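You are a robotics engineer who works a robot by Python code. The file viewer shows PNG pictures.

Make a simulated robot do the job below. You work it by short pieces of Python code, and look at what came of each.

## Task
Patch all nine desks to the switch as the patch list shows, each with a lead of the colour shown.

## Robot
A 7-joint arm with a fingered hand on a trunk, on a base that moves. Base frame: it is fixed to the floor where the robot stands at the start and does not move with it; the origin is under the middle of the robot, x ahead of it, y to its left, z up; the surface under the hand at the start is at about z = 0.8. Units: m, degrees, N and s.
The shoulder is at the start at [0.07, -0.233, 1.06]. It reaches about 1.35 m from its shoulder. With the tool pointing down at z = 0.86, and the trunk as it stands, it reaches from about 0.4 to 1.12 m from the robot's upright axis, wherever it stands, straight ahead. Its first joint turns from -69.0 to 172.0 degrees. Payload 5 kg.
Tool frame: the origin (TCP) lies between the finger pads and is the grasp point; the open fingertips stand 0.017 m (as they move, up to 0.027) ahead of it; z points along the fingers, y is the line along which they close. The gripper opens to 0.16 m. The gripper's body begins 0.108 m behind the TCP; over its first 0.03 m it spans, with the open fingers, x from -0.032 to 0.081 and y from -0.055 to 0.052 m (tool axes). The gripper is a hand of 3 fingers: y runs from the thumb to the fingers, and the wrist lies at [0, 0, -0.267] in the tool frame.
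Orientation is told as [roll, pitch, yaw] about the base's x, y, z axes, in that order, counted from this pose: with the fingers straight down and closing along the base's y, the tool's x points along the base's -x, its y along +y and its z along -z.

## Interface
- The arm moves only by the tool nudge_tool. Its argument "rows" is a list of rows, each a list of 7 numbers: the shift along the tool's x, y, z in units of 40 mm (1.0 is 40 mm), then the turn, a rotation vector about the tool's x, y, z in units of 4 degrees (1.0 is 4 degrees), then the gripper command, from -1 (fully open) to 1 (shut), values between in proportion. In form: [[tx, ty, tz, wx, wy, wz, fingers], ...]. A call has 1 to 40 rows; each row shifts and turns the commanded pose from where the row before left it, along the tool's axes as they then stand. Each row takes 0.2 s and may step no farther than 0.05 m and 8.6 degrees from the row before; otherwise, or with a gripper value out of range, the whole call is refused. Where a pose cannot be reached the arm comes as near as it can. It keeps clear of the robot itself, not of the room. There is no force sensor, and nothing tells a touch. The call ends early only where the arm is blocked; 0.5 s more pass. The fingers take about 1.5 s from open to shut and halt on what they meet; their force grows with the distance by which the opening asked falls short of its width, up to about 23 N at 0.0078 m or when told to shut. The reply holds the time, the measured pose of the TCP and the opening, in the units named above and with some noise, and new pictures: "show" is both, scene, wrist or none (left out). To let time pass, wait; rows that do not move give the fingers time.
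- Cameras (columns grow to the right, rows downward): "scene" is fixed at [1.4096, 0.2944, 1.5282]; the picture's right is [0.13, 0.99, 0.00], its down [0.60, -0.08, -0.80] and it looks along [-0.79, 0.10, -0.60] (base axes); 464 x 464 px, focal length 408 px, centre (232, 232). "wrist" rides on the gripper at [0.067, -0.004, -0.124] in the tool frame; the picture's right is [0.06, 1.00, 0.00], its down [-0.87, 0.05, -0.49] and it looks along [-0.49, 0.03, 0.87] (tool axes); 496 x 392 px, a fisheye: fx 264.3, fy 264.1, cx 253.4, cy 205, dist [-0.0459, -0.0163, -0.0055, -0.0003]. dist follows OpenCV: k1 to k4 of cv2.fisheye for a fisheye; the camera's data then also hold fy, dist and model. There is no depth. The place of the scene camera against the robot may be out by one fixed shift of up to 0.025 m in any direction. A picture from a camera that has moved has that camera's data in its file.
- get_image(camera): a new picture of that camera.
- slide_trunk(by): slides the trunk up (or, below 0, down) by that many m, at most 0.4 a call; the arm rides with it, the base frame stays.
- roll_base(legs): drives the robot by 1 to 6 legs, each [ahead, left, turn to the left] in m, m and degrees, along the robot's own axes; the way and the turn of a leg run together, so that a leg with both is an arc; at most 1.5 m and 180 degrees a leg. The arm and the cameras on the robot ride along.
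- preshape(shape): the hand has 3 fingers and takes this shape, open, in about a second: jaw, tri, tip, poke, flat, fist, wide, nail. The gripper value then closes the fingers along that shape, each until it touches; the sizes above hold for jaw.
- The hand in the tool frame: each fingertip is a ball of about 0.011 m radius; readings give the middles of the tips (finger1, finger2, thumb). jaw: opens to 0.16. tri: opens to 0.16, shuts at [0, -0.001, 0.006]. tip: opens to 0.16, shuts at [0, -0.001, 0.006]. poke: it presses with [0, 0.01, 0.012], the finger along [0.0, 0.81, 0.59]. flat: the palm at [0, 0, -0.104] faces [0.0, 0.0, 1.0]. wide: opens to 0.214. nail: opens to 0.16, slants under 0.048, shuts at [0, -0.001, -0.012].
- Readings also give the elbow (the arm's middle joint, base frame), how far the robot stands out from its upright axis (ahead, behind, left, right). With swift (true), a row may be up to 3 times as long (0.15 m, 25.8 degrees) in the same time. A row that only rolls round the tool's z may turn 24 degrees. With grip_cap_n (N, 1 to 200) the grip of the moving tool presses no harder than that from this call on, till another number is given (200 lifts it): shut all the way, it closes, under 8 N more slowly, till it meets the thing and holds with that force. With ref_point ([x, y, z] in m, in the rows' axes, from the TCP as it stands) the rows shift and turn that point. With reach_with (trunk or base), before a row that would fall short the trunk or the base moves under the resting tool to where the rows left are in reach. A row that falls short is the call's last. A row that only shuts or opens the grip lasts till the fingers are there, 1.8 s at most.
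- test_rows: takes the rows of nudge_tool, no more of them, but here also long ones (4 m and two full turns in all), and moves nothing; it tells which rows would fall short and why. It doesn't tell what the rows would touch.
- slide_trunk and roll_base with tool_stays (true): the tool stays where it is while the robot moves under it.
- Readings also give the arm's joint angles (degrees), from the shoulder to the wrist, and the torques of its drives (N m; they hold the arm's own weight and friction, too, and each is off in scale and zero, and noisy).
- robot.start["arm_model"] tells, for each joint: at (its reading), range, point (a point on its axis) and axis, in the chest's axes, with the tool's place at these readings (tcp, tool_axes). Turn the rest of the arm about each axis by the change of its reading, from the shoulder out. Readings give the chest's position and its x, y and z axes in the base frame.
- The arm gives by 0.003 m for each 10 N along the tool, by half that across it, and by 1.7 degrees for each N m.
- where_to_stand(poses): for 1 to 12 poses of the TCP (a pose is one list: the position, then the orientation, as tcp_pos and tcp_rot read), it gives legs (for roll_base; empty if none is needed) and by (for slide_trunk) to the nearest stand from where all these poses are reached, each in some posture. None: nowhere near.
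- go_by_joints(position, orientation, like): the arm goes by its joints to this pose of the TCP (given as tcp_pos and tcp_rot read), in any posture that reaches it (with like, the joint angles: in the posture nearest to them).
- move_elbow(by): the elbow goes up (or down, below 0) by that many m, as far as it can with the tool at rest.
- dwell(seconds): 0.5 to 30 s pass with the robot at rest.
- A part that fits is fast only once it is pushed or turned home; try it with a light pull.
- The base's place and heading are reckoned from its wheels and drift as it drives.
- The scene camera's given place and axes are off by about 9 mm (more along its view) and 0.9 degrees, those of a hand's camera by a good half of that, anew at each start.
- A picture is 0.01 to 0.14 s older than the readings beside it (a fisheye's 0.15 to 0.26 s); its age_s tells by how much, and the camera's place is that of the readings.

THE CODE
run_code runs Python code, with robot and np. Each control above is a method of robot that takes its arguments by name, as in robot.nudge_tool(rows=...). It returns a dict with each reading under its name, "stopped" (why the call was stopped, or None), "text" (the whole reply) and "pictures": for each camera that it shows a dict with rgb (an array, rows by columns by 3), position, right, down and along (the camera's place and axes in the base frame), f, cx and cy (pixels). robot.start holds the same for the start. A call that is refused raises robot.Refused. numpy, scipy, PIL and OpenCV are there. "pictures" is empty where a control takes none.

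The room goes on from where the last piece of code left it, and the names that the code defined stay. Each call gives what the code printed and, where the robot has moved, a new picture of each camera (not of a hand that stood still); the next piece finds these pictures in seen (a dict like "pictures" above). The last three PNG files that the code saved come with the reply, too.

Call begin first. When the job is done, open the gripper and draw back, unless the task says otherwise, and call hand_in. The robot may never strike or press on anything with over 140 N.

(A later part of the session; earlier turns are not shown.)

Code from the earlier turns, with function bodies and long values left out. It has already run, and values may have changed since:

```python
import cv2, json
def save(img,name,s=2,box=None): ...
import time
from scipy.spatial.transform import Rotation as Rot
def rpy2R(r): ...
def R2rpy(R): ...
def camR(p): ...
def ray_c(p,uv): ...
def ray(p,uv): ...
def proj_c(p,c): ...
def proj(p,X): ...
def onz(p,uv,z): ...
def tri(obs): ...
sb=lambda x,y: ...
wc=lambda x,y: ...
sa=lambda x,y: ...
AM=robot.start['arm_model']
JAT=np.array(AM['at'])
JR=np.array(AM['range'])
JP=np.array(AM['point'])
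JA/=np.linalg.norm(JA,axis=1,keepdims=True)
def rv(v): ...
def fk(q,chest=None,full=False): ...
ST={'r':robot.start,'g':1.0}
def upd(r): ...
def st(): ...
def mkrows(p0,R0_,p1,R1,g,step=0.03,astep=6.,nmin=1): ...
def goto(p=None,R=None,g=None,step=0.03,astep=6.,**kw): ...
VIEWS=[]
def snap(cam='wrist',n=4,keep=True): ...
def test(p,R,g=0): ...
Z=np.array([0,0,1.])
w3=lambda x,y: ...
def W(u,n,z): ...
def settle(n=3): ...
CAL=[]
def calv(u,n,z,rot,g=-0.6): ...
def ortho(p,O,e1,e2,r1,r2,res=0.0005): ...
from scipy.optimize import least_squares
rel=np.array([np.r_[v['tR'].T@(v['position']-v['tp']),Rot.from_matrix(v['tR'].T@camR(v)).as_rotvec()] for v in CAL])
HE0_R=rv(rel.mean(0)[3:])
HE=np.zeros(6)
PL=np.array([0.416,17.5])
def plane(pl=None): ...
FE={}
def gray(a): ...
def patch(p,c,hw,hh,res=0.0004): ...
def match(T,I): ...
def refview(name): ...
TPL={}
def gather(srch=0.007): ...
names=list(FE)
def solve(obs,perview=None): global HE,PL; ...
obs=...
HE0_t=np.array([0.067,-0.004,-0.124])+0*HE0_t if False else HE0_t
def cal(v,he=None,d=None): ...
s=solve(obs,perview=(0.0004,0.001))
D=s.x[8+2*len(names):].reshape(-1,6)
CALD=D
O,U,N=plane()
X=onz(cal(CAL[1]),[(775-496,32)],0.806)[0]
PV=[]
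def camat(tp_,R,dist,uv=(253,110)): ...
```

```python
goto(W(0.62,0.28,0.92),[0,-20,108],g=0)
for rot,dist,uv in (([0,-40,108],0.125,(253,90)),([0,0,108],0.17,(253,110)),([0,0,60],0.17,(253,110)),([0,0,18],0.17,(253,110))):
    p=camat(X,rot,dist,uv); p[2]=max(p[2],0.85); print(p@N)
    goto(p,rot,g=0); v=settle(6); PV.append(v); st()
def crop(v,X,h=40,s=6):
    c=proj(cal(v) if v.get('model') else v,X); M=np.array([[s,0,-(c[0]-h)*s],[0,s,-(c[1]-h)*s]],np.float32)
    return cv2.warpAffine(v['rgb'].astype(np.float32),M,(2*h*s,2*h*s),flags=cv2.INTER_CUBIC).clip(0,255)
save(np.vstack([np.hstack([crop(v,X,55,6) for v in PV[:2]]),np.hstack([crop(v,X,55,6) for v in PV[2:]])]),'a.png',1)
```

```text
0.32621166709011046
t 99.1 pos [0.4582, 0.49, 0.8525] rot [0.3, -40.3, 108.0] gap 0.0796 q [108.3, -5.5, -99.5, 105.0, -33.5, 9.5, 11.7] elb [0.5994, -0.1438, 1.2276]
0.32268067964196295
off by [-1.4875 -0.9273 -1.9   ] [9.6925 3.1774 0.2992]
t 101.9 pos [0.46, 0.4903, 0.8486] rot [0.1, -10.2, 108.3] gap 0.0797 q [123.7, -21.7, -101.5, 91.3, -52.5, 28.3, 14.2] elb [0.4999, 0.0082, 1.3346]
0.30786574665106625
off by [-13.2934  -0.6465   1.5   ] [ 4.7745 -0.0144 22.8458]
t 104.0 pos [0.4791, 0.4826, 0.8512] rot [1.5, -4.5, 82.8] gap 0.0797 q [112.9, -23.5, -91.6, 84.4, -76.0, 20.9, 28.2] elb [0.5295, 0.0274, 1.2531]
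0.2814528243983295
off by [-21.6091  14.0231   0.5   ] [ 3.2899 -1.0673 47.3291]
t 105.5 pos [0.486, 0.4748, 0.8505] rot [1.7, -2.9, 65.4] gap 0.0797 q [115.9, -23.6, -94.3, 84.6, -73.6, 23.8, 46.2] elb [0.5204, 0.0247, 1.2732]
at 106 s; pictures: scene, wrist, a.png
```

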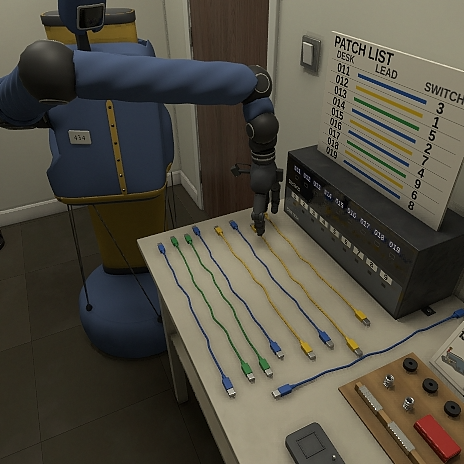

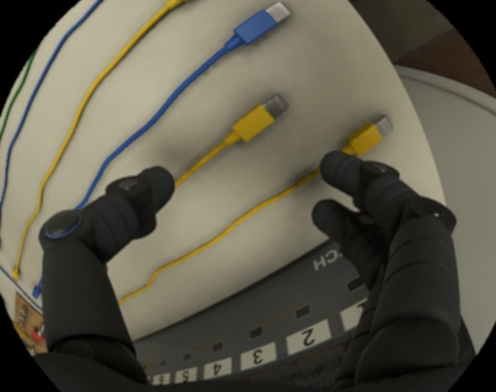

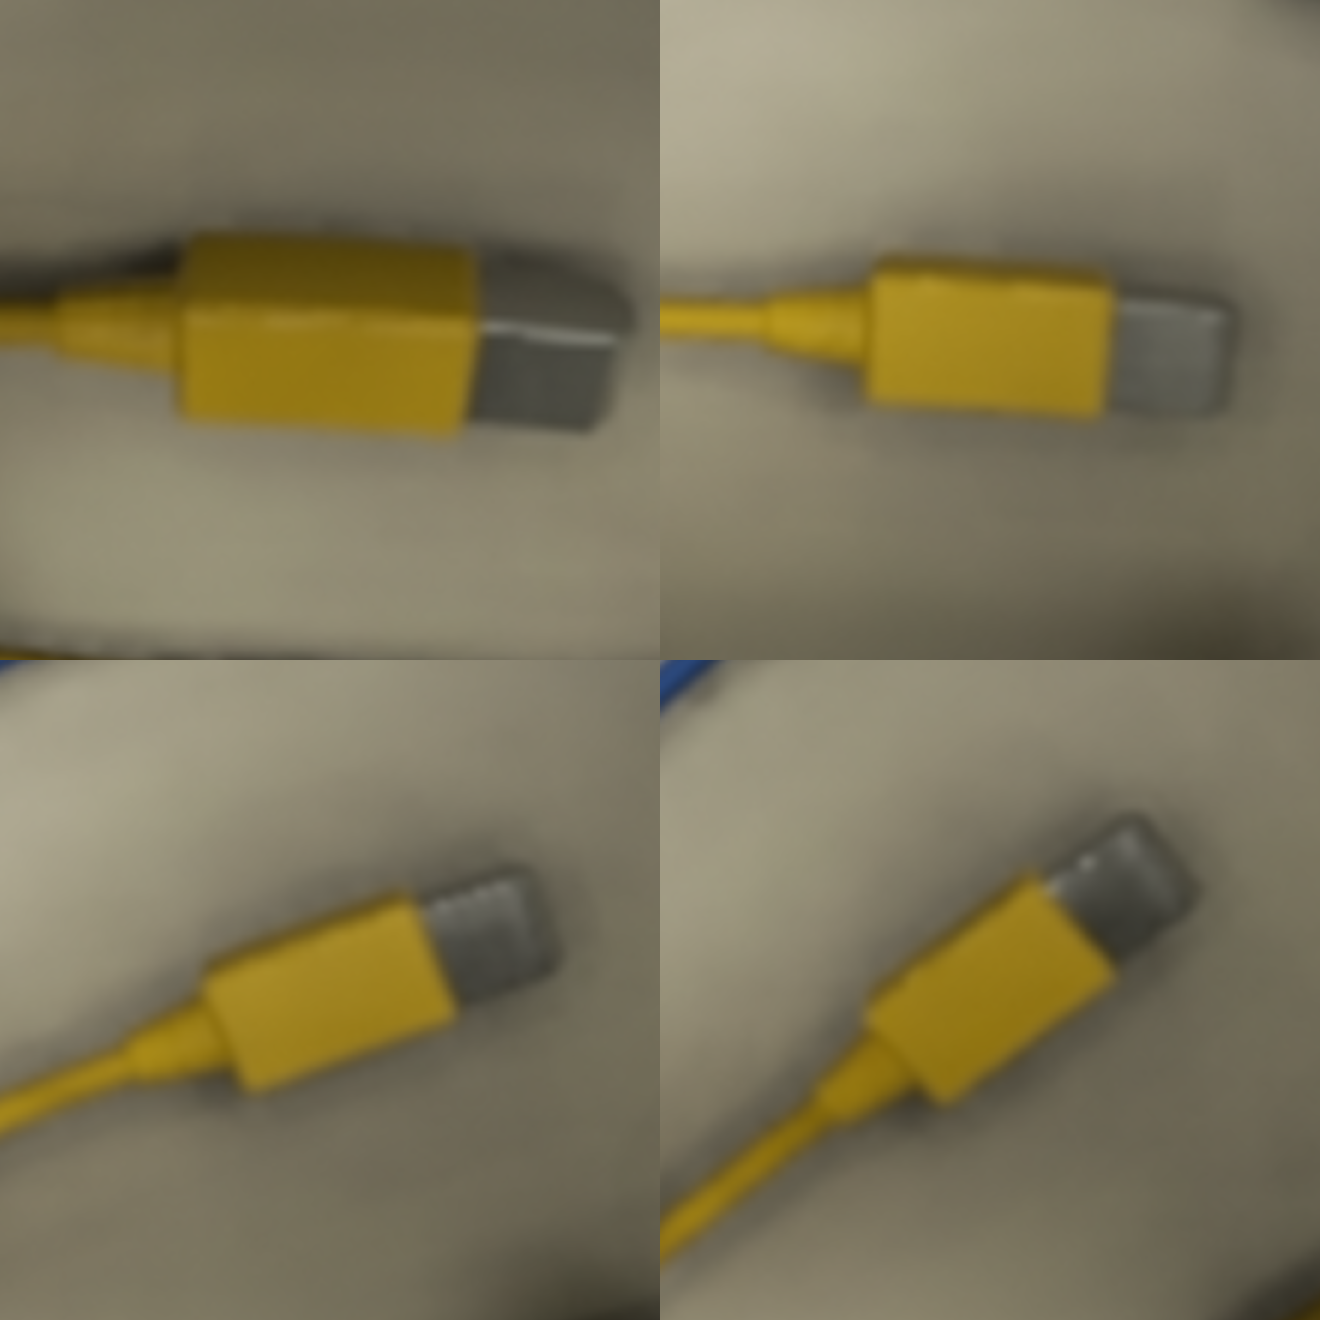

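```python
print(ST['r']['text'][:400])
def uncrop(v,X,xy,h=55,s=6): 
    c=proj(cal(v),X); return np.array([xy[0]/s+c[0]-h,xy[1]/s+c[1]-h])
pts={'top_rear_near':[(183,312),(872-660,272),(205,985-660),(866-660,1012-660)],
'top_rear_far':[(181,416),(866-660,402),(253,1096-660),(943-660,1106-660)],
'top_front_near':[(478,325),(1114-660,288),(412,903-660),(1036-660,878-660)],
'top_front_far':[(462,437),(1103-660,417),(459,1017-660),(1116-660,974-660)]}
Q={}
for k,l in pts.items():
    Q[k],e=tri([(cal(v),uncrop(v,X,xy)) for v,xy in zip(PV,l)]); print(k,Q[k],e)
a,b,c,d=Q.values(); print('len',np.linalg.norm(c-a),np.linalg.norm(d-b),'wid',np.linalg.norm(b-a),np.linalg.norm(d-c))
ax=(c+d-a-b); ax[2]=0; ax/=np.linalg.norm(ax); lat=np.cross(Z,ax)
def onplane(p,uv,P0,nrm):
    d=ray(p,uv); t=((P0-p['position'])@nrm)/(d@nrm); return p['position']+d*t[:,None]
v=PV[0]; cen=(a+b+c+d)/4
for nm,xy,P0 in [('bot_rear',(190,234),a),('bot_front',(472,250),a),('nose top near',(480,328),a-0.001*np.sign((a-cen)@lat)*lat),('nose bot near',(478,257),a-0.001*np.sign((a-cen)@lat)*lat),('nose tip top',(620,340),a-0.002*np.sign((a-cen)@lat)*lat),('relief end t',(57,347),cen),('relief end b',(58,295),cen),('cord t',(20,343),cen),('cord b',(20,305),cen)]:
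    Y=onplane(cal(v),[uncrop(v,X,xy)],P0,lat)[0]-cen; print(nm,np.round([Y@ax*1000,Y@lat*1000,Y[2]*1000],1))
v=PV[1]
for nm,xy,dz in [('nose n',(1118-660,297),-.0012),('nose f',(1108-660,411),-.0012),('nose n2',(1200-660,303),-.0012),('nose f2',(1190-660,418),-.0012),('tip',(1233-660,360),-.003),('rel',(768-660,300),-.005),('rel',(766-660,347),-.005),('rel',(862-660,288),-.005),('rel',(860-660,364),-.005),('cord',(700-660,298),-.005),('cord',(700-660,338),-.005)]:
    Y=onplane(cal(v),[uncrop(v,X,xy)],cen+dz*Z,Z)[0]-cen; print(nm,np.round([Y@ax*1000,Y@lat*1000,Y[2]*1000],1))
```

```text
time: 105.5
tcp_pos: [0.486, 0.4748, 0.8505]
tcp_rot: [1.7, -2.9, 65.4]
finger_gap: 0.0797
shape: jaw
fingertips: [[0.0147, 0.0498, 0.0062], [-0.0157, 0.0487, 0.0067], [0.0, -0.0518, 0.0056]]
joint angles: [115.9, -23.6, -94.3, 84.6, -73.6, 23.8, 46.2]
joint torques: [39.96, 17.49, 15.79, -6.35, 0.45, 0.21, -0.14]
elbow: [0.5204, 0.0247, 1.2732]
trunk travel left (down, up): [-0.45, 0.49]
robot x,
top_rear_near [0.483  0.4479 0.8124] [array([ 0.6, -0.3]), array([ 0.8, -0. ]), array([-0.3, -0.5]), array([-0.3,  1.3])]
top_rear_far [0.4793 0.4611 0.8108] [array([ 0.6, -0. ]), array([ 0.2, -0.6]), array([-0.4, -0.2]), array([0.3, 1. ])]
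top_front_near [0.4615 0.441  0.8122] [array([ 0.7, -0.2]), array([ 0.4, -0.4]), array([-0. , -0.1]), array([-0.2,  1.1])]
top_front_far [0.4573 0.4537 0.812 ] [array([ 0.4, -0. ]), array([ 0.3, -0.8]), array([-0., -0.]), array([0.1, 1. ])]
len 0.02257747156582294 0.02328810628281963 wid 0.013805892923066266 0.013357625949491428
bot_rear [-11.8   6.9  -9.5]
bot_front [10.9  6.9 -9.1]
nose top near [11.4  5.9 -0.1]
nose bot near [11.5  5.9 -9.5]
nose tip top [22.7  4.9 -1.5]
relief end t [-22.2  -0.   -2.5]
relief end b [-23.1  -0.   -9.4]
cord t [-25.3  -0.   -3.1]
cord b [-26.2   0.   -8.2]
nose n [11.8  5.1 -1.2]
nose f [11.9 -7.  -1.2]
nose n2 [19.8  5.2 -1.2]
nose f2 [20.1 -7.  -1.2]
tip [24. -1. -3.]
rel [-22.1   2.2  -5. ]
rel [-22.3  -2.9  -5. ]
rel [-12.9   3.7  -5. ]
rel [-12.8  -4.5  -5. ]
cord [-29.    2.4  -5. ]
cord [-29.   -1.9  -5. ]
at 106 s; pictures: none, as the robot has not moved
```

```python
goto(W(0.62,0.2,1.0),[0,-10,65],g=0); st()
def uvn(X): X=np.atleast_2d(X); return np.c_[X@U,X@N,X[:,2]]
v0=cal(VIEWS[0])
print('table',uvn(onz(v0,[wc(500,248),wc(1250,122),wc(870,1150),wc(700,760)],0.802)))
print('floor',onz(v0,[wc(150,548),wc(100,385),wc(0,700),wc(570,960),wc(680,960),wc(450,1140),wc(130,900),wc(990,110),wc(580,125)],0))
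print('floor',uvn(onz(v0,[wc(150,548),wc(100,385),wc(0,700),wc(570,960),wc(680,960),wc(450,1140),wc(130,900),wc(990,110),wc(580,125)],0)))
def plugR(heading,theta,cam='back',phi=24.6):
    # tool orientation for a level plug pointing along heading
    h=np.radians(heading); a=np.array([np.cos(h),np.sin(h),0]); l=np.cross(Z,a)
    if cam=='back': R=np.c_[-a,l,-Z]@rv([0,0,-np.radians(phi)])
    else: R=np.c_[a,-l,-Z]@rv([0,0,np.radians(phi)])
    return rv(-l*np.radians(theta))@R
def fkb(q,base):
    # base=(x,y,heading,chest z)
    Rb=rv([0,0,np.radians(base[2])]); R=Rb.copy(); t=np.array([base[0],base[1],base[3]])+Rb@[0.004,0.003,0]; pts=[];axs=[]
    for i in range(7):
        pts.append(R@JP[i]+t);axs.append(R@JA[i])
        Ri=rv(JA[i]*np.radians(q[i]-JAT[i])); t=t+R@(JP[i]-Ri@JP[i]); R=R@Ri
    return R@np.array(AM['tcp'])+t,R@np.array(AM['tool_axes']).T,np.array(pts),np.array(axs)
def ik(p,R,q0,base,it=60,k0=0.15):
    q=np.array(q0,float); mid=JR.mean(1); half=(JR[:,1]-JR[:,0])/2
    for i in range(it):
        pp,RR,pts,axs=fkb(q,base); e=np.r_[p-pp,0.3*Rot.from_matrix(R@RR.T).as_rotvec()]
        J=np.r_[np.cross(axs,pp-pts).T,0.3*axs.T]; Jp=J.T@np.linalg.inv(J@J.T+1e-4*np.eye(6))
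        x=(q-mid)/half; gq=-(x**5)*k0*(i<it-8)
        dq=Jp@e+(np.eye(7)-Jp@J)@gq; m=np.abs(dq).max(); dq*=min(1,0.3/max(m,1e-9))
        q=np.clip(q+np.degrees(dq),JR[:,0],JR[:,1])
    pp,RR,pts,axs=fkb(q,base); e=np.linalg.norm(np.r_[p-pp,0.3*Rot.from_matrix(R@RR.T).as_rotvec()])
    return q,e,np.minimum(q-JR[:,0],JR[:,1]-q).min(),pts
poses=[(W(u,0.39,z),plugR(108,35)) for u in(0.59,0.96) for z in(0.86,0.945)]+[(W(0.56,n,0.815),plugR(198,35)) for n in(0.03,0.34)]+[(W(1.02,n,0.815),plugR(18,35)) for n in(0.03,0.34)]+[(W(1.07,0.12,0.815),plugR(-72,35)),(W(1.07,0.55,0.815),plugR(108,35))]
for bu,bn,bh,cz in [(0.55,-0.5,108,1.06),(0.55,-0.6,108,1.06),(0.55,-0.6,108,1.3),(0.4,-0.5,85,1.06),(0.4,-0.5,85,1.3),(0.3,-0.35,60,1.2),(0.7,-0.6,120,1.2)]:
    b=W(bu,bn,0); out=[]
    for p,R in poses:
        best=max((ik(p,R,[110,20,-90,90,-30,40,q7],(b[0],b[1],bh,cz)) for q7 in(-80,80)),key=lambda r:r[2]-1e4*r[1])
        out.append(int(best[2]) if best[1]<0.002 else -1)
    print(bu,bn,bh,cz,b[:2],out)
```

```text
t 107.5 pos [0.5265, 0.3798, 0.9985] rot [-0.3, -10.6, 65.0] gap 0.0797 q [128.1, -8.5, -92.1, 97.1, -67.8, 28.1, 48.7] elb [0.5051, -0.113, 1.3967]
table [[ 0.4763 -0.0311  0.802 ]
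 [ 0.4758  0.5862  0.802 ]
 [ 2.0463 -0.0266  0.802 ]
 [ 0.9605 -0.0208  0.802 ]]
floor [[ 1.0962 -1.173   0.    ]
 [ 0.6533 -1.2756  0.    ]
 [ 1.7436 -2.6012  0.    ]
 [ 2.433  -0.1519  0.    ]
 [ 2.3841  0.1843  0.    ]
 [ 4.4525 -1.0971  0.    ]
 [ 2.7435 -2.2582  0.    ]
 [ 0.1907  0.697   0.    ]
 [ 0.2721 -0.0026  0.    ]]
floor [[ 0.6808 -1.454   0.    ]
 [ 0.2278 -1.4149  0.    ]
 [ 0.8557 -3.0123  0.    ]
 [ 2.2674 -0.8953  0.    ]
 [ 2.3246 -0.5604  0.    ]
 [ 3.8967 -2.4176  0.    ]
 [ 1.9127 -2.9946  0.    ]
 [ 0.3965  0.6042  0.    ]
 [ 0.258  -0.0865  0.    ]]
0.55 -0.5 108 1.06 [ 0.6775 -0.3059] [16, 15, 16, 13, 7, 29, -1, 0, -1, 24]
0.55 -0.6 108 1.06 [ 0.7083 -0.401 ] [17, 16, 19, 16, 19, 29, 0, -1, -1, 26]
0.55 -0.6 108 1.3 [ 0.7083 -0.401 ] [23, 20, 34, 28, 27, 34, 0, 0, -1, 41]
0.4 -0.5 85 1.06 [ 0.5348 -0.3522] [22, 21, 25, 22, 19, 32, 2, 1, -1, 29]
0.4 -0.5 85 1.3 [ 0.5348 -0.3522] [27, 24, 36, 31, 27, 32, 3, 3, -1, 21]
0.3 -0.35 60 1.2 [ 0.3934 -0.2403] [25, 25, 33, 30, 20, 22, 7, 5, -1, 16]
0.7 -0.6 120 1.2 [ 0.851  -0.3547] [16, 14, 22, 17, 21, 33, 0, 0, 0, 32]
at 108 s; pictures: scene, wrist
```

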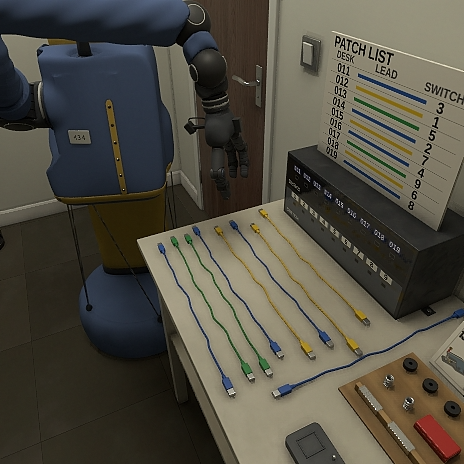

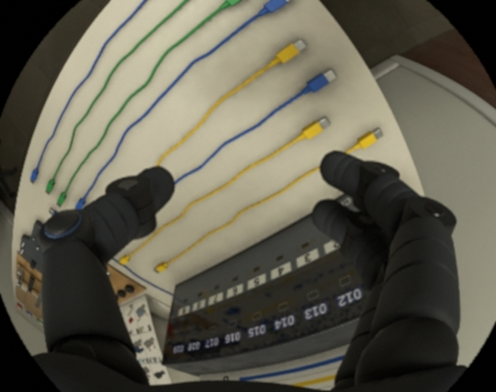

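```python
def mkposes(cam,th):
    ins=[(W(u,0.39,z),plugR(108,th,cam)) for u in(0.59,0.96) for z in(0.86,)]
    pk=[(W(0.56,n,0.815),plugR(198,th,cam)) for n in(0.03,0.34)]+[(W(1.0,n,0.815),plugR(18,th,cam)) for n in(0.03,0.34)]
    return ins,pk
def follow(q,p0,R0_,p1,R1,b,n=5):
    w=Rot.from_matrix(R0_.T@R1).as_rotvec(); m=99
    for i in range(1,n+1):
        q,e,mm,pts=ik(p0+(p1-p0)*i/n,R0_@rv(w*i/n),q,b,it=16 if i<n else 30,k0=0.3); m=min(m,mm if e<0.004 else -e*100)
    return q,m,pts
def evalb(bu,bn,bh,cz,cam,th):
    bb=W(bu,bn,0); b=(bb[0],bb[1],bh,cz); ins,pk=mkposes(cam,th)
    p0,R0_=W(0.78,0.3,0.9),ins[0][1]
    q,e,m,_=max((ik(p0,R0_,[110,20,-90,90,-30,40,q7],b,it=40,k0=0.3) for q7 in(-80,80)),key=lambda r:r[2]-1e4*r[1])
    return [int(follow(q,p0,R0_,p,R,b)[1]) for p,R in ins+pk],q
t0=time.time(); res=[]
for bu,bn in [(0.15,-0.2),(0.25,-0.35),(0.4,-0.4),(0.4,-0.55),(0.6,-0.42),(0.6,-0.6),(0.8,-0.5)]:
  ang=np.degrees(np.arctan2(0.2-bn,0.78-bu))+18
  for dh in(0,20,40):
    for cz in(1.15,1.4):
        m,q=evalb(bu,bn,ang+dh,cz,'back',35); res.append((min(m),bu,bn,round(ang+dh),cz,m,np.round(q)))
for r_ in sorted(res,key=lambda r:-r[0])[:14]: print(r_)
print(time.time()-t0)
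```

```text
(12, 0.15, -0.2, 50, 1.4, [31, 34, 22, 23, 12, 17], array([ 72.,  31., -90., 101., -46., -20., -25.]))
(9, 0.15, -0.2, 70, 1.4, [30, 37, 22, 24, 10, 9], array([ 63.,  56., -81., 112., -45., -24., -22.]))
(8, 0.15, -0.2, 50, 1.15, [27, 28, 18, 25, 8, 8], array([ 97.,  32., -94., 109., -55.,  -6.,  -6.]))
(8, 0.15, -0.2, 90, 1.4, [20, 28, 16, 25, 19, 8], array([ 54.,  82., -80., 121., -33., -24., -20.]))
(7, 0.25, -0.35, 64, 1.4, [30, 35, 25, 25, 7, 8], array([ 72.,  30., -90., 100., -47., -28., -14.]))
(5, 0.25, -0.35, 64, 1.15, [25, 27, 19, 26, 6, 5], array([ 98.,  31., -96., 107., -57., -12.,   7.]))
(4, 0.25, -0.35, 84, 1.4, [30, 37, 23, 26, 4, 7], array([ 64.,  55., -82., 111., -47., -32., -11.]))
(4, 0.4, -0.4, 76, 1.15, [22, 24, 13, 28, 5, 4], array([ 103.,   30., -100.,  115.,  -61.,  -19.,   26.]))
(4, 0.4, -0.4, 76, 1.4, [26, 33, 27, 27, 4, 4], array([ 72.,  31., -92., 107., -52., -38.,   3.]))
(4, 0.4, -0.55, 81, 1.4, [28, 35, 28, 18, 4, 9], array([ 74.,  26., -90.,  89., -49., -32.,  -2.]))
(3, 0.25, -0.35, 104, 1.4, [24, 28, 16, 26, 3, 6], array([ 55.,  81., -80., 120., -36., -31.,  -8.]))
(3, 0.6, -0.42, 92, 1.15, [18, 19, 8, 22, 6, 3], array([ 112.,   25., -109.,  123.,  -66.,  -23.,   56.]))
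(2, 0.6, -0.42, 92, 1.4, [19, 25, 21, 30, 3, 2], array([  78.,   28., -101.,  114.,  -62.,  -48.,   35.]))
(1, 0.4, -0.55, 101, 1.4, [30, 36, 31, 28, 1, 4], array([ 70.,  51., -87., 102., -49., -35.,   4.]))
9.852287530899048
at 108 s; pictures: none, as the robot has not moved
```

```python
def show(bu,bn,bh,cz,cam,th):
    bb=W(bu,bn,0); b=(bb[0],bb[1],bh,cz); ins,pk=mkposes(cam,th)
    m,q=evalb(bu,bn,bh,cz,cam,th); print((bu,bn,bh,cz,cam,th),bb[:2],m)
    for p,R in ins+pk:
        qq,m,pts=follow(q,W(0.78,0.3,0.9),ins[0][1],p,R,b); print('   ',np.round(qq),'elbow',uvn(pts[3])[0])
show(0.15,-0.2,50,1.4,'back',35)
show(0.4,-0.5,80,1.3,'back',35)
show(0.4,-0.5,80,1.3,'front',35)
```

```text
(0.15, -0.2, 50, 1.4, 'back', 35) [ 0.2044 -0.1439] [31, 34, 22, 23, 12, 17]
    [ 62.  16. -85. 102. -53. -38. -19.] elbow [ 0.8057 -0.1968  1.1428]
    [ 68.  20. -80.  66. -50.  -7. -48.] elbow [ 0.8439 -0.2228  1.2095]
    [  74.   35. -105.  111.  -62.   13.  -99.] elbow [ 0.8766 -0.3577  1.2585]
    [  79.    3. -108.   74.  -60.   28.  -99.] elbow [ 0.7959 -0.0617  1.2819]
    [  75.   36. -102.   97.  -72.  -49.   68.] elbow [ 0.88   -0.3663  1.2726]
    [ 58.   6. -62.  57. -65. -72.  29.] elbow [ 0.7554 -0.1169  1.1186]
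(0.4, -0.5, 80, 1.3, 'back', 35) [ 0.5348 -0.3522] [24, 29, 27, 26, 4, 2]
    [ 79.   8. -91.  86. -59. -36.  13.] elbow [ 0.9333 -0.08    1.1908]
    [ 75.  30. -81.  76. -52. -20. -18.] elbow [ 1.083  -0.2263  1.1766]
    [ 75.  31. -94. 114. -56.   5. -64.] elbow [ 1.0911 -0.2419  1.1669]
    [  83.    5. -101.   63.  -57.   28.  -79.] elbow [ 0.9089 -0.0592  1.2223]
    [ 102.   22. -133.  107.  -79.  -20.  124.] elbow [ 1.0465 -0.1698  1.3875]
    [  87.    3. -115.   48.  -82.  -19.   87.] elbow [ 0.8921 -0.0456  1.2595]
(0.4, -0.5, 80, 1.3, 'front', 35) [ 0.5348 -0.3522] [28, 33, -3, 2, 5, 2]
    [  84.    8.  -98.   86.  -56.  -32. -113.] elbow [ 0.9313 -0.0706  1.2341]
    [  88.   29. -105.   77.  -41.  -11. -137.] elbow [ 1.0853 -0.2072  1.2715]
    [ 107.   16. -141.  116.  -10.   13. -172.] elbow [ 0.9984 -0.1354  1.4336]
    [ 101.   -4. -144.   70.   -1.   43. -170.] elbow [ 0.8451 -0.028   1.3756]
    [ 102.   22. -134.  107.  -79.  -20.   -7.] elbow [ 1.0441 -0.1681  1.3913]
    [  87.    3. -115.   49.  -81.  -18.  -44.] elbow [ 0.8914 -0.0451  1.2614]
at 108 s; pictures: none, as the robot has not moved
```

```python
def mkposes(cam,th):
    ins=[(W(u,0.39,z),plugR(108,th,cam)) for u,z in((0.59,0.86),(0.96,0.86),(0.96,0.945))]
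    pk=[(W(0.56,n,0.815),plugR(198,th,cam)) for n in(0.03,0.34)]+[(W(1.0,n,0.815),plugR(18,th,cam)) for n in(0.03,0.34)]+[(W(0.95,0.12,0.815),plugR(-20,th,cam))]
    return ins,pk
res=[]
for bu,bn in [(0.1,-0.1),(0.0,-0.1),(0.1,-0.2),(0.0,-0.25),(0.1,-0.35),(0.2,-0.3)]:
  ang=np.degrees(np.arctan2(0.2-bn,0.78-bu))+18
  for dh in(-15,0,15,30,45):
    for cz in(1.25,1.45):
        m,q=evalb(bu,bn,ang+dh,cz,'back',35); res.append((min(m),bu,bn,round(ang+dh),cz,m,np.round(q)))
for r_ in sorted(res,key=lambda r:-r[0])[:14]: print(r_)
```

```text
(13, 0.0, -0.1, 39, 1.45, [34, 25, 30, 19, 18, 34, 21, 13], array([ 71.,  26., -91.,  84., -44.,  -6., -44.]))
(8, 0.1, -0.35, 57, 1.45, [33, 22, 32, 23, 12, 18, 15, 8], array([ 71.,  24., -89.,  80., -43., -15., -31.]))
(5, 0.1, -0.1, 27, 1.45, [26, 17, 20, 20, 5, 31, 11, 15], array([ 70.,  13., -93.,  89., -46., -12., -41.]))
(4, 0.1, -0.1, 27, 1.25, [24, 22, 23, 21, 9, 15, 10, 4], array([ 88.,  14., -95.,  98., -50.,  -3., -24.]))
(4, 0.1, -0.1, 42, 1.25, [28, 30, 28, 19, 24, 12, 10, 4], array([ 87.,  33., -93., 107., -51.,  -8., -20.]))
(4, 0.0, -0.1, 39, 1.25, [29, 29, 27, 18, 23, 16, 14, 4], array([ 88.,  29., -93.,  93., -51.,   1., -29.]))
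(4, 0.0, -0.1, 69, 1.45, [34, 38, 34, 20, 23, 34, 27, 4], array([ 58.,  65., -80., 102., -39., -10., -39.]))
(4, 0.0, -0.1, 84, 1.45, [27, 41, 40, 29, 23, 34, 23, 4], array([ 51.,  84., -81., 108., -27.,  -8., -35.]))
(4, 0.0, -0.25, 93, 1.45, [37, 45, 39, 31, 24, 36, 24, 4], array([ 53.,  82., -81., 101., -28.,  -9., -29.]))
(3, 0.1, -0.1, 57, 1.25, [22, 29, 27, 16, 23, 9, 9, 3], array([ 82.,  52., -87., 115., -55., -11., -18.]))
(3, 0.0, -0.1, 54, 1.25, [29, 29, 27, 15, 21, 14, 12, 3], array([ 86.,  49., -91., 103., -52.,  -3., -27.]))
(3, 0.0, -0.1, 54, 1.45, [36, 35, 32, 19, 22, 31, 35, 3], array([ 68.,  46., -88.,  94., -42.,  -9., -40.]))
(3, 0.1, -0.2, 48, 1.25, [28, 30, 28, 21, 24, 11, 9, 3], array([ 87.,  31., -93., 101., -52.,  -9., -17.]))
(3, 0.0, -0.25, 78, 1.45, [41, 39, 34, 22, 24, 27, 31, 3], array([ 64.,  62., -85.,  94., -37., -10., -33.]))
at 108 s; pictures: none, as the robot has not moved
```

```python
goto(W(0.72,0.12,1.08),plugR(90,25),g=0); st()
r=upd(robot.slide_trunk(by=0.36,tool_stays=True)); st(); print(r['chest position'])
r=upd(robot.roll_base(legs=[[0.046,-0.143,0],[0,0,55]],tool_stays=True)); print(r['text'])
```

```text
t 110.4 pos [0.6474, 0.3355, 1.0806] rot [-10.8, -22.2, 116.6] gap 0.0797 q [129.0, 4.3, -98.7, 92.8, -52.0, 35.1, -8.0] elb [0.508, -0.2393, 1.4103]
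t 116.2 pos [0.6474, 0.3368, 1.0804] rot [-10.8, -22.3, 116.6] gap 0.0797 q [107.2, 1.1, -112.0, 100.3, -41.1, 8.2, -11.4] elb [0.6119, -0.2117, 1.5708]
[0.0069, -0.0013, 1.4178]
time: 127.6
tcp_pos: [0.6347, 0.3516, 1.0815]
tcp_rot: [-10.4, -22.5, 118.0]
finger_gap: 0.0797
shape: jaw
fingertips: [[0.0147, 0.0498, 0.0062], [-0.0157, 0.0487, 0.0067], [0.0, -0.0518, 0.0056]]
joint angles: [113.9, 51.8, -123.5, 122.1, -49.2, -8.1, 6.6]
joint torques: [40.48, -9.64, 16.52, -1.28, 1.33, -0.06, -0.12]
elbow: [0.8214, -0.1556, 1.5556]
trunk travel left (down, up): [-0.812, 0.128]
robot x, y, heading: [0.0438, -0.1448, 56.5]
stands out: [0.801, 0.28, 0.28, 0.757]
chest position: [0.0531, -0.1408, 1.4209]
chest axes: [[0.5522, 0.8337, -0.004], [-0.8337, 0.5522, 0.0046], [0.0061, 0.0008, 1.0]]
at 128 s; pictures: scene, wrist
```

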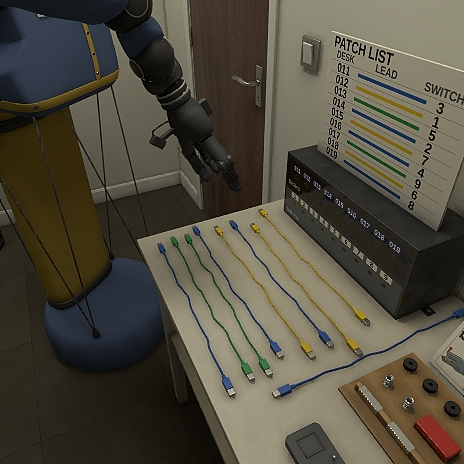

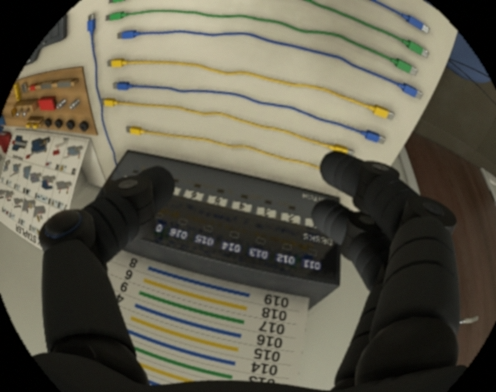

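```python
O,U,N=plane()
CP=[cal(v,None,CALD[i]) for i,v in enumerate(CAL)]
RES=0.00025
ua=np.arange(0.50,1.05,RES); za=np.arange(1.01,0.79,-RES)
Xg=O+ua[None,:,None]*U+za[:,None,None]*Z
acc=np.zeros((len(za),len(ua),3)); wt=np.zeros((len(za),len(ua)))
# hand mask at the opening used for the calibration views
stack=np.array([gray(v['rgb']) for v in CAL]); hm=(stack.max(0)<85)&(stack.std(0)<9)
hm=cv2.morphologyEx(hm.astype(np.uint8),cv2.MORPH_OPEN,np.ones((3,3)))
poly=np.zeros((392,496),np.uint8)
cv2.fillPoly(poly,[np.array([(0,392),(25,300),(25,215),(75,170),(125,160),(145,175),(140,215),(105,255),(140,340),(160,375),(330,375),(355,290),(340,215),(352,160),(375,148),(425,165),(465,210),(475,330),(496,392)])],1)
yy,xx=np.mgrid[:392,:496]; poly|=(np.hypot(xx-253,yy-205)>235).astype(np.uint8)
for p in CP:
    uv=proj(p,Xg).astype(np.float32); im=cv2.remap(p['rgb'].astype(np.float32),uv[...,0],uv[...,1],cv2.INTER_CUBIC)
    ok=cv2.remap(cv2.GaussianBlur(1-cv2.dilate(poly,np.ones((7,7))).astype(np.float32),(0,0),2),uv[...,0],uv[...,1],cv2.INTER_LINEAR)
    d=Xg-p['position']; r_=np.linalg.norm(d,axis=-1); w=ok*((d@N)/r_/r_**2)**4
    acc+=im*w[...,None]; wt+=w
MOS=acc/np.maximum(wt,1e-9)[...,None]
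save((MOS*1.5).clip(0,255),'a.png',0.9)
z2=lambda z:int((1.01-z)/RES); u2=lambda u:int((u-0.5)/RES)
save((np.vstack([MOS[z2(0.955):z2(0.93),u2(0.71):u2(0.84)],MOS[z2(0.87):z2(0.845),u2(0.71):u2(0.84)]])*2.5).clip(0,255),'b.png',3)
```

```text
at 128 s; pictures: a.png, b.png
```

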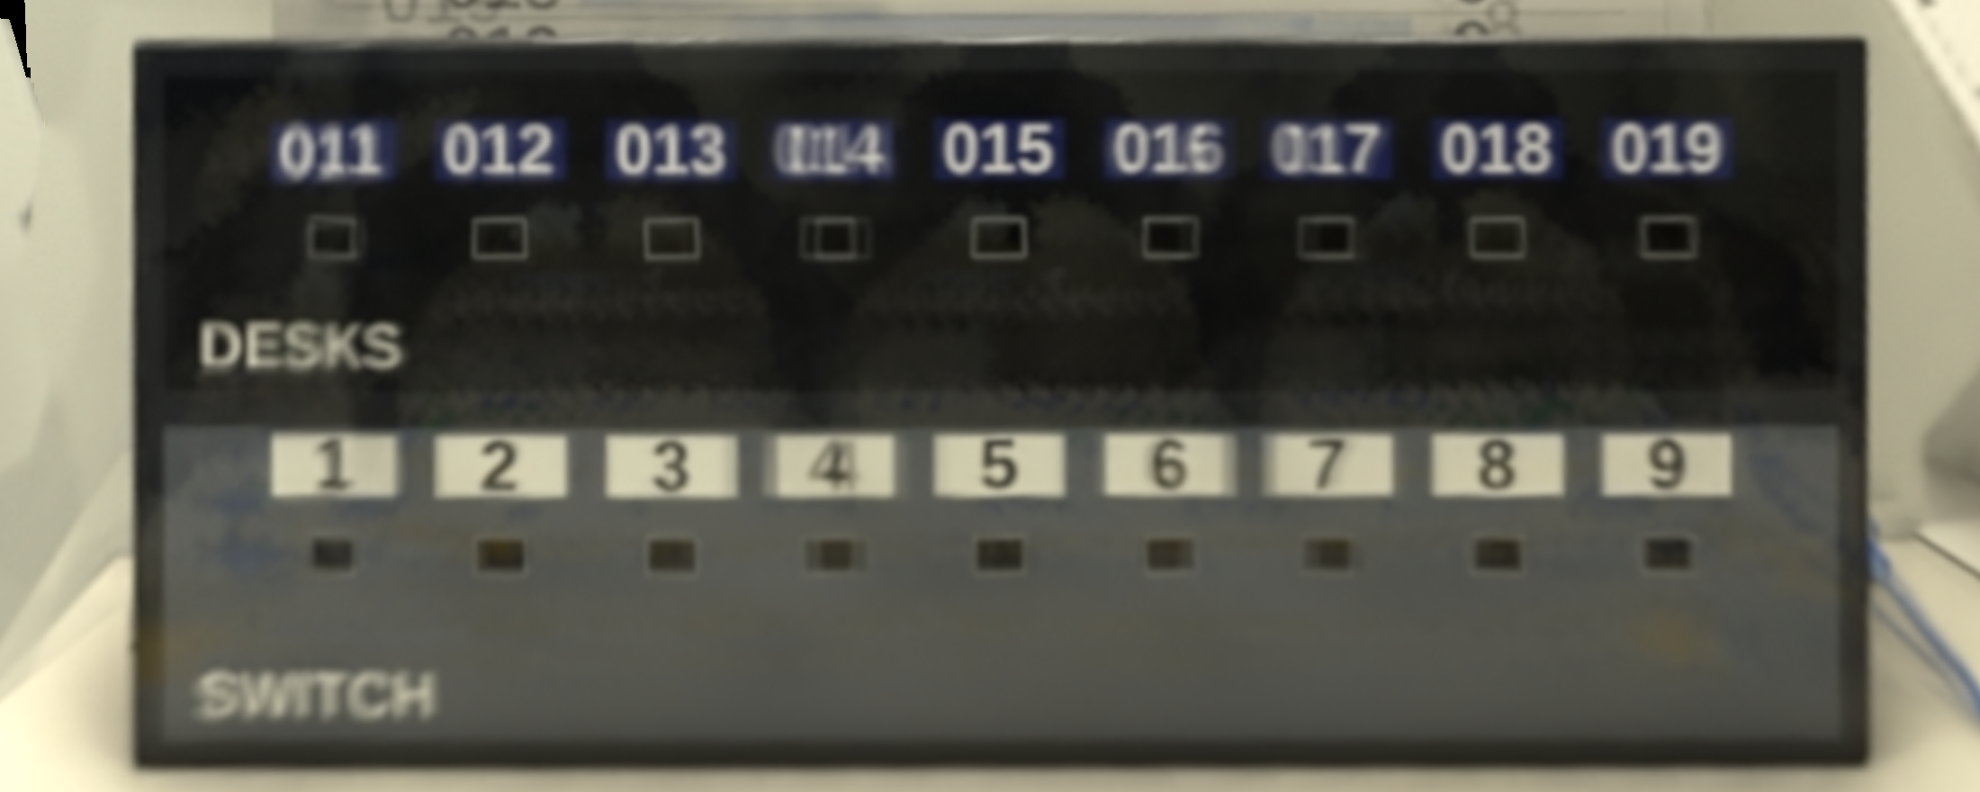

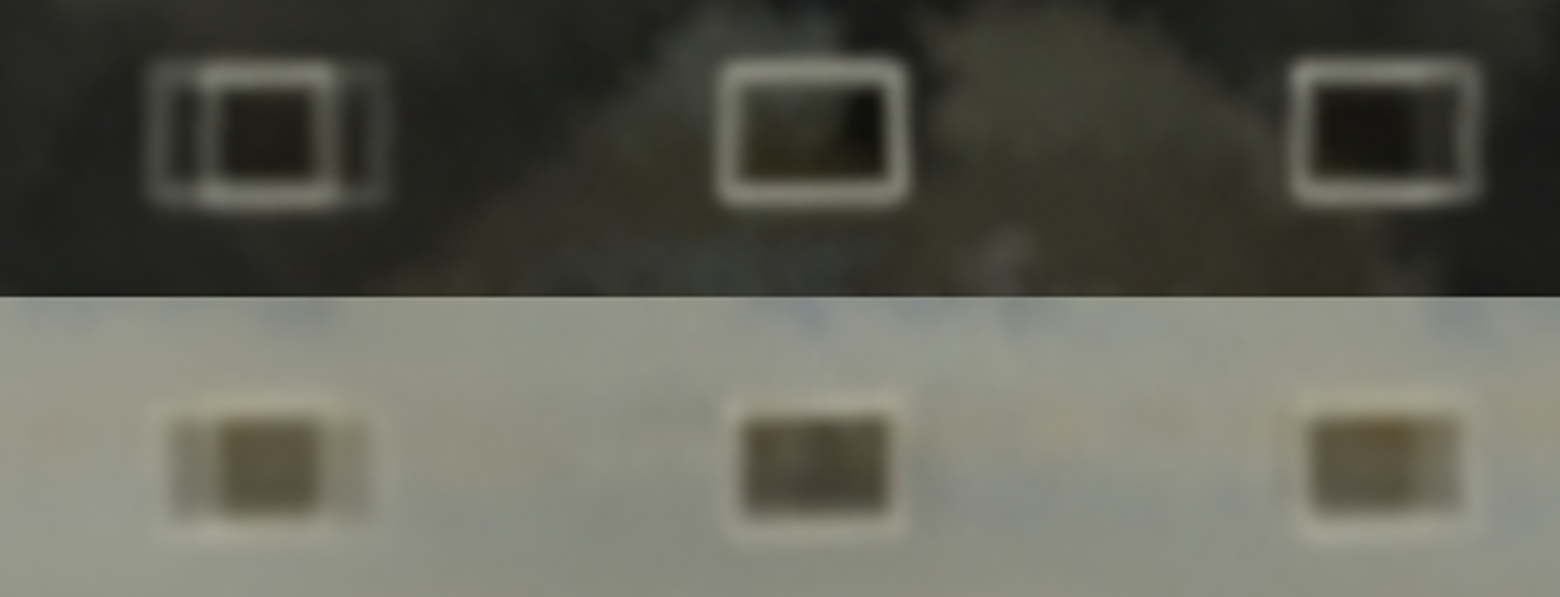

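```python
O=0.40498*N
Xg=O+ua[None,:,None]*U+za[:,None,None]*Z
acc=np.zeros((len(za),len(ua),3)); wt=np.zeros((len(za),len(ua)))
okm=cv2.GaussianBlur(1-cv2.dilate(poly,np.ones((7,7))).astype(np.float32),(0,0),2)
for p in CP:
    uv=proj(p,Xg).astype(np.float32); im=cv2.remap(p['rgb'].astype(np.float32),uv[...,0],uv[...,1],cv2.INTER_CUBIC)
    ok=cv2.remap(okm,uv[...,0],uv[...,1],cv2.INTER_LINEAR)
    d=Xg-p['position']; r_=np.linalg.norm(d,axis=-1); w=ok*((d@N)/r_/r_**2)**4
    acc+=im*w[...,None]; wt+=w
MOS=acc/np.maximum(wt,1e-9)[...,None]
save((MOS*1.5).clip(0,255),'a.png',0.9)
G=gray(MOS)
def ring(w,h,t=0.0012,sg=0.0006):
    a=np.arange(-44,45)*RES; A_,B_=np.meshgrid(a,a[10:-10])
    from scipy.special import erf
    bx=lambda w,h:0.25*(erf((w/2-A_)/sg/1.414)+erf((w/2+A_)/sg/1.414))*(erf((h/2-B_)/sg/1.414)+erf((h/2+B_)/sg/1.414))
    return bx(w+2*t,h+2*t).astype(np.float32),bx(w,h).astype(np.float32)
o_,i_=ring(0.0125,0.009)
pc={}
for row,z0,T in(('d',0.944,o_-i_),('s',0.856,0.2*(o_-i_)-i_)):
    l=[]
    for k in range(9):
        u0=0.7785+(k-4)*0.0463; I=G[z2(z0)-50:z2(z0)+51,u2(u0)-60:u2(u0)+61]
        s_,dx,dy=match(T,I); l.append((ua[u2(u0)]+dx*RES,za[z2(z0)]-dy*RES,s_))
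    l=np.array(l); pc[row]=l; print(row,l.T,np.polyfit(np.arange(9)-4,l[:,0],1),np.polyfit(np.arange(9)-4,l[:,1],1))
save((np.vstack([MOS[z2(0.955):z2(0.93),u2(0.71):u2(0.84)],MOS[z2(0.87):z2(0.845),u2(0.71):u2(0.84)]])*2.5).clip(0,255),'b.png',3)
print(np.round(G[z2(0.944),u2(0.768):u2(0.789)])); print(np.round(G[z2(0.953):z2(0.935),u2(0.7785)]))
```

```text
d [[0.5935 0.6396 0.6856 0.7315 0.7775 0.8235 0.8695 0.9155 0.9616]
 [0.9439 0.9439 0.9439 0.944  0.9441 0.9441 0.9441 0.9442 0.9442]
 [0.9433 0.9317 0.9491 0.9627 0.9229 0.9491 0.9449 0.9521 0.95  ]] [0.046  0.7775] [0.    0.944]
s [[0.5936 0.6398 0.6857 0.7317 0.7776 0.8236 0.8697 0.9156 0.9617]
 [0.8587 0.8587 0.8588 0.8588 0.8589 0.8589 0.859  0.859  0.8592]
 [0.952  0.961  0.9608 0.9582 0.9463 0.9583 0.9602 0.9585 0.9584]] [0.046  0.7777] [0.0001 0.8589]
[20. 20. 20. 21. 23. 27. 31. 36. 41. 45. 47. 46. 44. 40. 35. 30. 26. 22. 19. 18. 17. 16. 16. 16. 16. 16. 16. 17. 17. 17. 17. 17. 18. 18. 18. 19. 19.
 19. 19. 18. 18. 17. 17. 16. 15. 14. 12. 11. 10.  8.  7.  6.  5.  5.  4.  4.  4.  4.  7. 10. 15. 23. 30. 37. 43. 45. 45. 42. 37. 29. 23. 17. 14. 14.
 14. 15. 17. 18. 18. 19. 20. 21. 21. 22.]
[20. 21. 22. 22. 23. 23. 23. 24. 25. 26. 30. 34. 39. 45. 49. 52. 53. 51. 48. 43. 37. 31. 27. 23. 21. 20. 19. 19. 18. 18. 18. 18. 18. 18. 18. 17. 17.
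 17. 17. 16. 15. 15. 14. 14. 13. 13. 13. 13. 14. 18. 23. 30. 37. 44. 48. 50. 49. 45. 41. 36. 30. 25. 21. 19. 18. 17. 17. 17. 18. 18. 19.]
at 128 s; pictures: a.png, b.png
```

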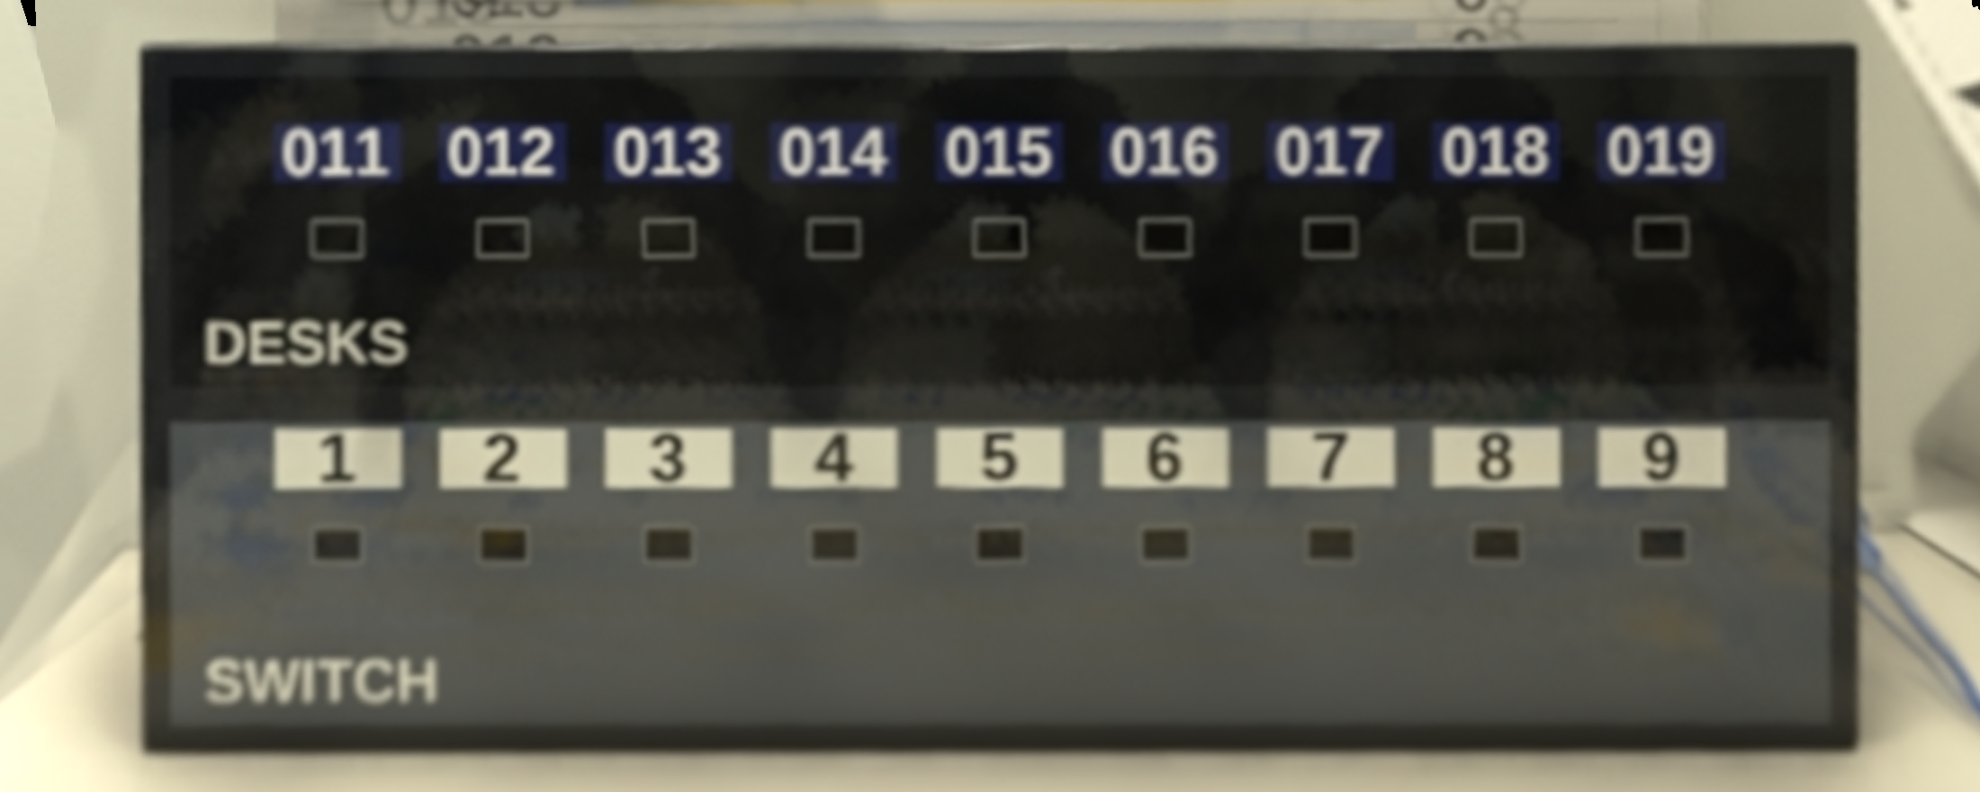

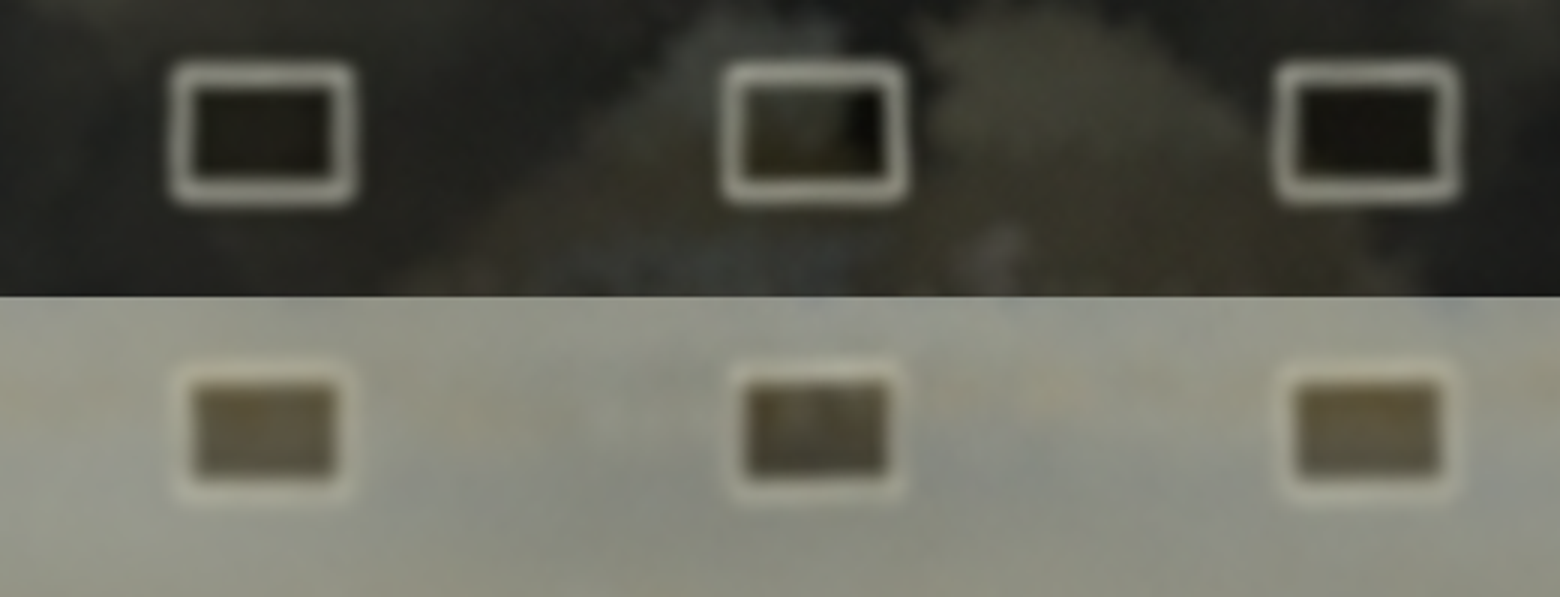

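```python
U0,N0=U.copy(),N.copy()
TW={'R':np.array([U0,N0,Z]),'t':np.array([-0.7776,-0.40498,0])}
EX,EY=np.array([1.,0,0]),np.array([0,1.,0])
def port(row,k): return np.array([(k-5)*0.046,0,0.8589 if row=='s' else 0.9440])
HER=HE0_R@rv(HE[3:]); HET=HE0_t+HE0_R@HE[:3]     # true camera in tool frame
def upd(r):
    ST['r']=r; ST['p']=TW['R']@np.array(r['tcp_pos'])+TW['t']; ST['R']=TW['R']@rpy2R(r['tcp_rot'])
    if r['stopped']: print('STOPPED',r['stopped'])
    extra=[l for l in r['text'].split('\n') if l.split(':')[0] not in KNOWN]
    if extra: print('NOTE',extra)
    return r
KNOWN={l.split(':')[0] for l in ST['r']['text'].split('\n')}|{"joints allow a turn about the tool's z of"}
def st():
    r=ST['r']; print('t',r['time'],'pos',ST['p'],'rot',np.round(R2rpy(ST['R']),1),'gap',r['finger_gap'],'q',np.round(r['joint angles']).astype(int),'elb',np.round(TW['R']@r['elbow']+TW['t'],2))
def setcam(p,t,R): p['position']=t; p['right'],p['down'],p['along']=R.T; return p
def snap(n=3,keep=True):
    ps=[robot.get_image(camera='wrist')['pictures']['wrist'] for _ in range(n)]
    p=dict(ps[-1]); p['rgb']=np.mean([q['rgb'].astype(np.float32) for q in ps],0)
    R2=TW['R']@camR(p); t2=TW['R']@p['position']+TW['t']
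    R1=ST['R']@HE0_R; R=R1@rv(0.6*Rot.from_matrix(R1.T@R2).as_rotvec())
    t=0.5*(ST['p']+ST['R']@HE0_t+t2)+R@HE[:3]; R=R@rv(HE[3:]); setcam(p,t,R)
    p['tp']=ST['p'].copy(); p['tR']=ST['R'].copy(); p['tips']=np.array(ST['r']['fingertips']); p['gap']=ST['r']['finger_gap']; p['q']=ST['r']['joint angles']; p['tau']=ST['r']['joint torques']
    if keep: VIEWS.append(p); p['id']=len(VIEWS)-1
    if len(VIEWS)>260: VIEWS[-220]=None
    return p
def settle(n=3): upd(robot.dwell(seconds=0.5)); return snap(n)
def tool_of(p): R=camR(p)@HER.T; return p['position']-R@HET,R
FR=0.0004
FEAT=[]
def mospatch(x,z,hw,hh):
    nx=int(round(hw/FR)); ny=int(round(hh/FR)); a=x+0.7776+np.arange(-nx,nx+1)*FR; b=z-np.arange(-ny,ny+1)*FR
    A_,B_=np.meshgrid((a-0.5)/RES,(1.01-b)/RES); return cv2.remap(G,A_.astype(np.float32),B_.astype(np.float32),cv2.INTER_LINEAR)
for k in range(1,10):
    x=(k-5)*0.046
    FEAT+=[('sl%d'%k,x,0.8828,0.0215,0.0105),('dl%d'%k,x,0.9678,0.0205,0.0105),('dp%d'%k,x,0.944,0.010,0.008),('sp%d'%k,x,0.8589,0.009,0.007)]
FEAT+=[('DESKS',-0.1925,0.9148,0.031,0.009),('SWITCH',-0.188,0.8205,0.035,0.009)]
FT={f[0]:mospatch(*f[1:]) for f in FEAT}
def ppatch(p,g,x,z,hw,hh):
    nx=int(round(hw/FR)); ny=int(round(hh/FR)); a=x+np.arange(-nx,nx+1)*FR; b=z-np.arange(-ny,ny+1)*FR
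    uv=proj(p,a[None,:,None]*EX+b[:,None,None]*Z).astype(np.float32)
    return cv2.remap(g,uv[...,0],uv[...,1],cv2.INTER_CUBIC),uv
def localize(v,srch=0.004,sp=0.0008,sr=0.002,verbose=False,thr=0.9):
    g=gray(v['rgb']); p=dict(v); t0=v['position']; Rc=camR(v)
    for it in range(2):
        Xs=[];uvs=[];nm=[]
        for name,x,z,hw,hh in FEAT:
            c=proj(p,[x,0,z])
            if np.hypot(c[0]-253,c[1]-205)>222 or c[1]>375 or c[1]<10: continue
            I,_=ppatch(p,g,x,z,hw+srch,hh+srch); s_,dx,dy=match(FT[name],I)
            if s_>(thr-0.08 if name[1]=='p' else thr): Xs.append([x,0,z]); uvs.append(proj(p,[x+dx*FR,0,z-dy*FR])); nm.append(name)
        if len(Xs)<2: 
            if verbose: print('localize: too few',nm)
            p=dict(v); p['nf']=0; return p
        Xs=np.array(Xs);uvs=np.array(uvs)
        f=lambda d:np.r_[(proj_c(v,(Xs-t0-d[:3])@(rv(d[3:])@Rc))-uvs).ravel()/0.15,d[:3]/sp,d[3:]/sr]
        s=least_squares(f,np.zeros(6),loss='soft_l1',f_scale=2,x_scale=1e-3); setcam(p,t0+s.x[:3],rv(s.x[3:])@Rc); srch=min(srch,0.0024)
    p['nf']=len(Xs); p['d']=s.x; p['rms']=np.sqrt(np.mean(s.fun[:-6]**2))*0.15
    if verbose: print('loc',len(Xs),'rms %.2f'%p['rms'],s.x[:3]*1000,np.degrees(s.x[3:]),nm if verbose>1 else '')
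    return p
upd(ST['r'])
goto([0,-0.14,0.93],[0,-40,90],g=-0.6); v=settle(); st()
o=ortho(v,np.zeros(3),EX,Z,(-0.2776,0.2724),(0.79,1.01)); save(np.vstack([o,cv2.resize(MOS,(o.shape[1],o.shape[0]))])*1.3,'a.png',1)
p=localize(v,0.018,0.02,0.03,2,0.8)
```

```text
t 130.7 pos [ 0.0006 -0.1397  0.9283] rot [ -0.2 -40.2  90.3] gap 0.1267 q [  92   47 -120  101  -21   -4   -2] elb [-0.02 -0.74  1.41]
loc 25 rms 0.11 [  5.0172 -10.3048   0.3797] [-0.1389  0.0233 -1.091 ] ['sp2', 'sl3', 'dl3', 'dp3', 'sp3', 'sl4', 'dl4', 'dp4', 'sp4', 'sl5', 'dl5', 'dp5', 'sp5', 'sl6', 'dl6', 'dp6', 'sp6', 'sl7', 'dl7', 'dp7', 'sp7', 'sl8', 'dl8', 'dp8', 'sp8']
at 131 s; pictures: scene, wrist, a.png
```

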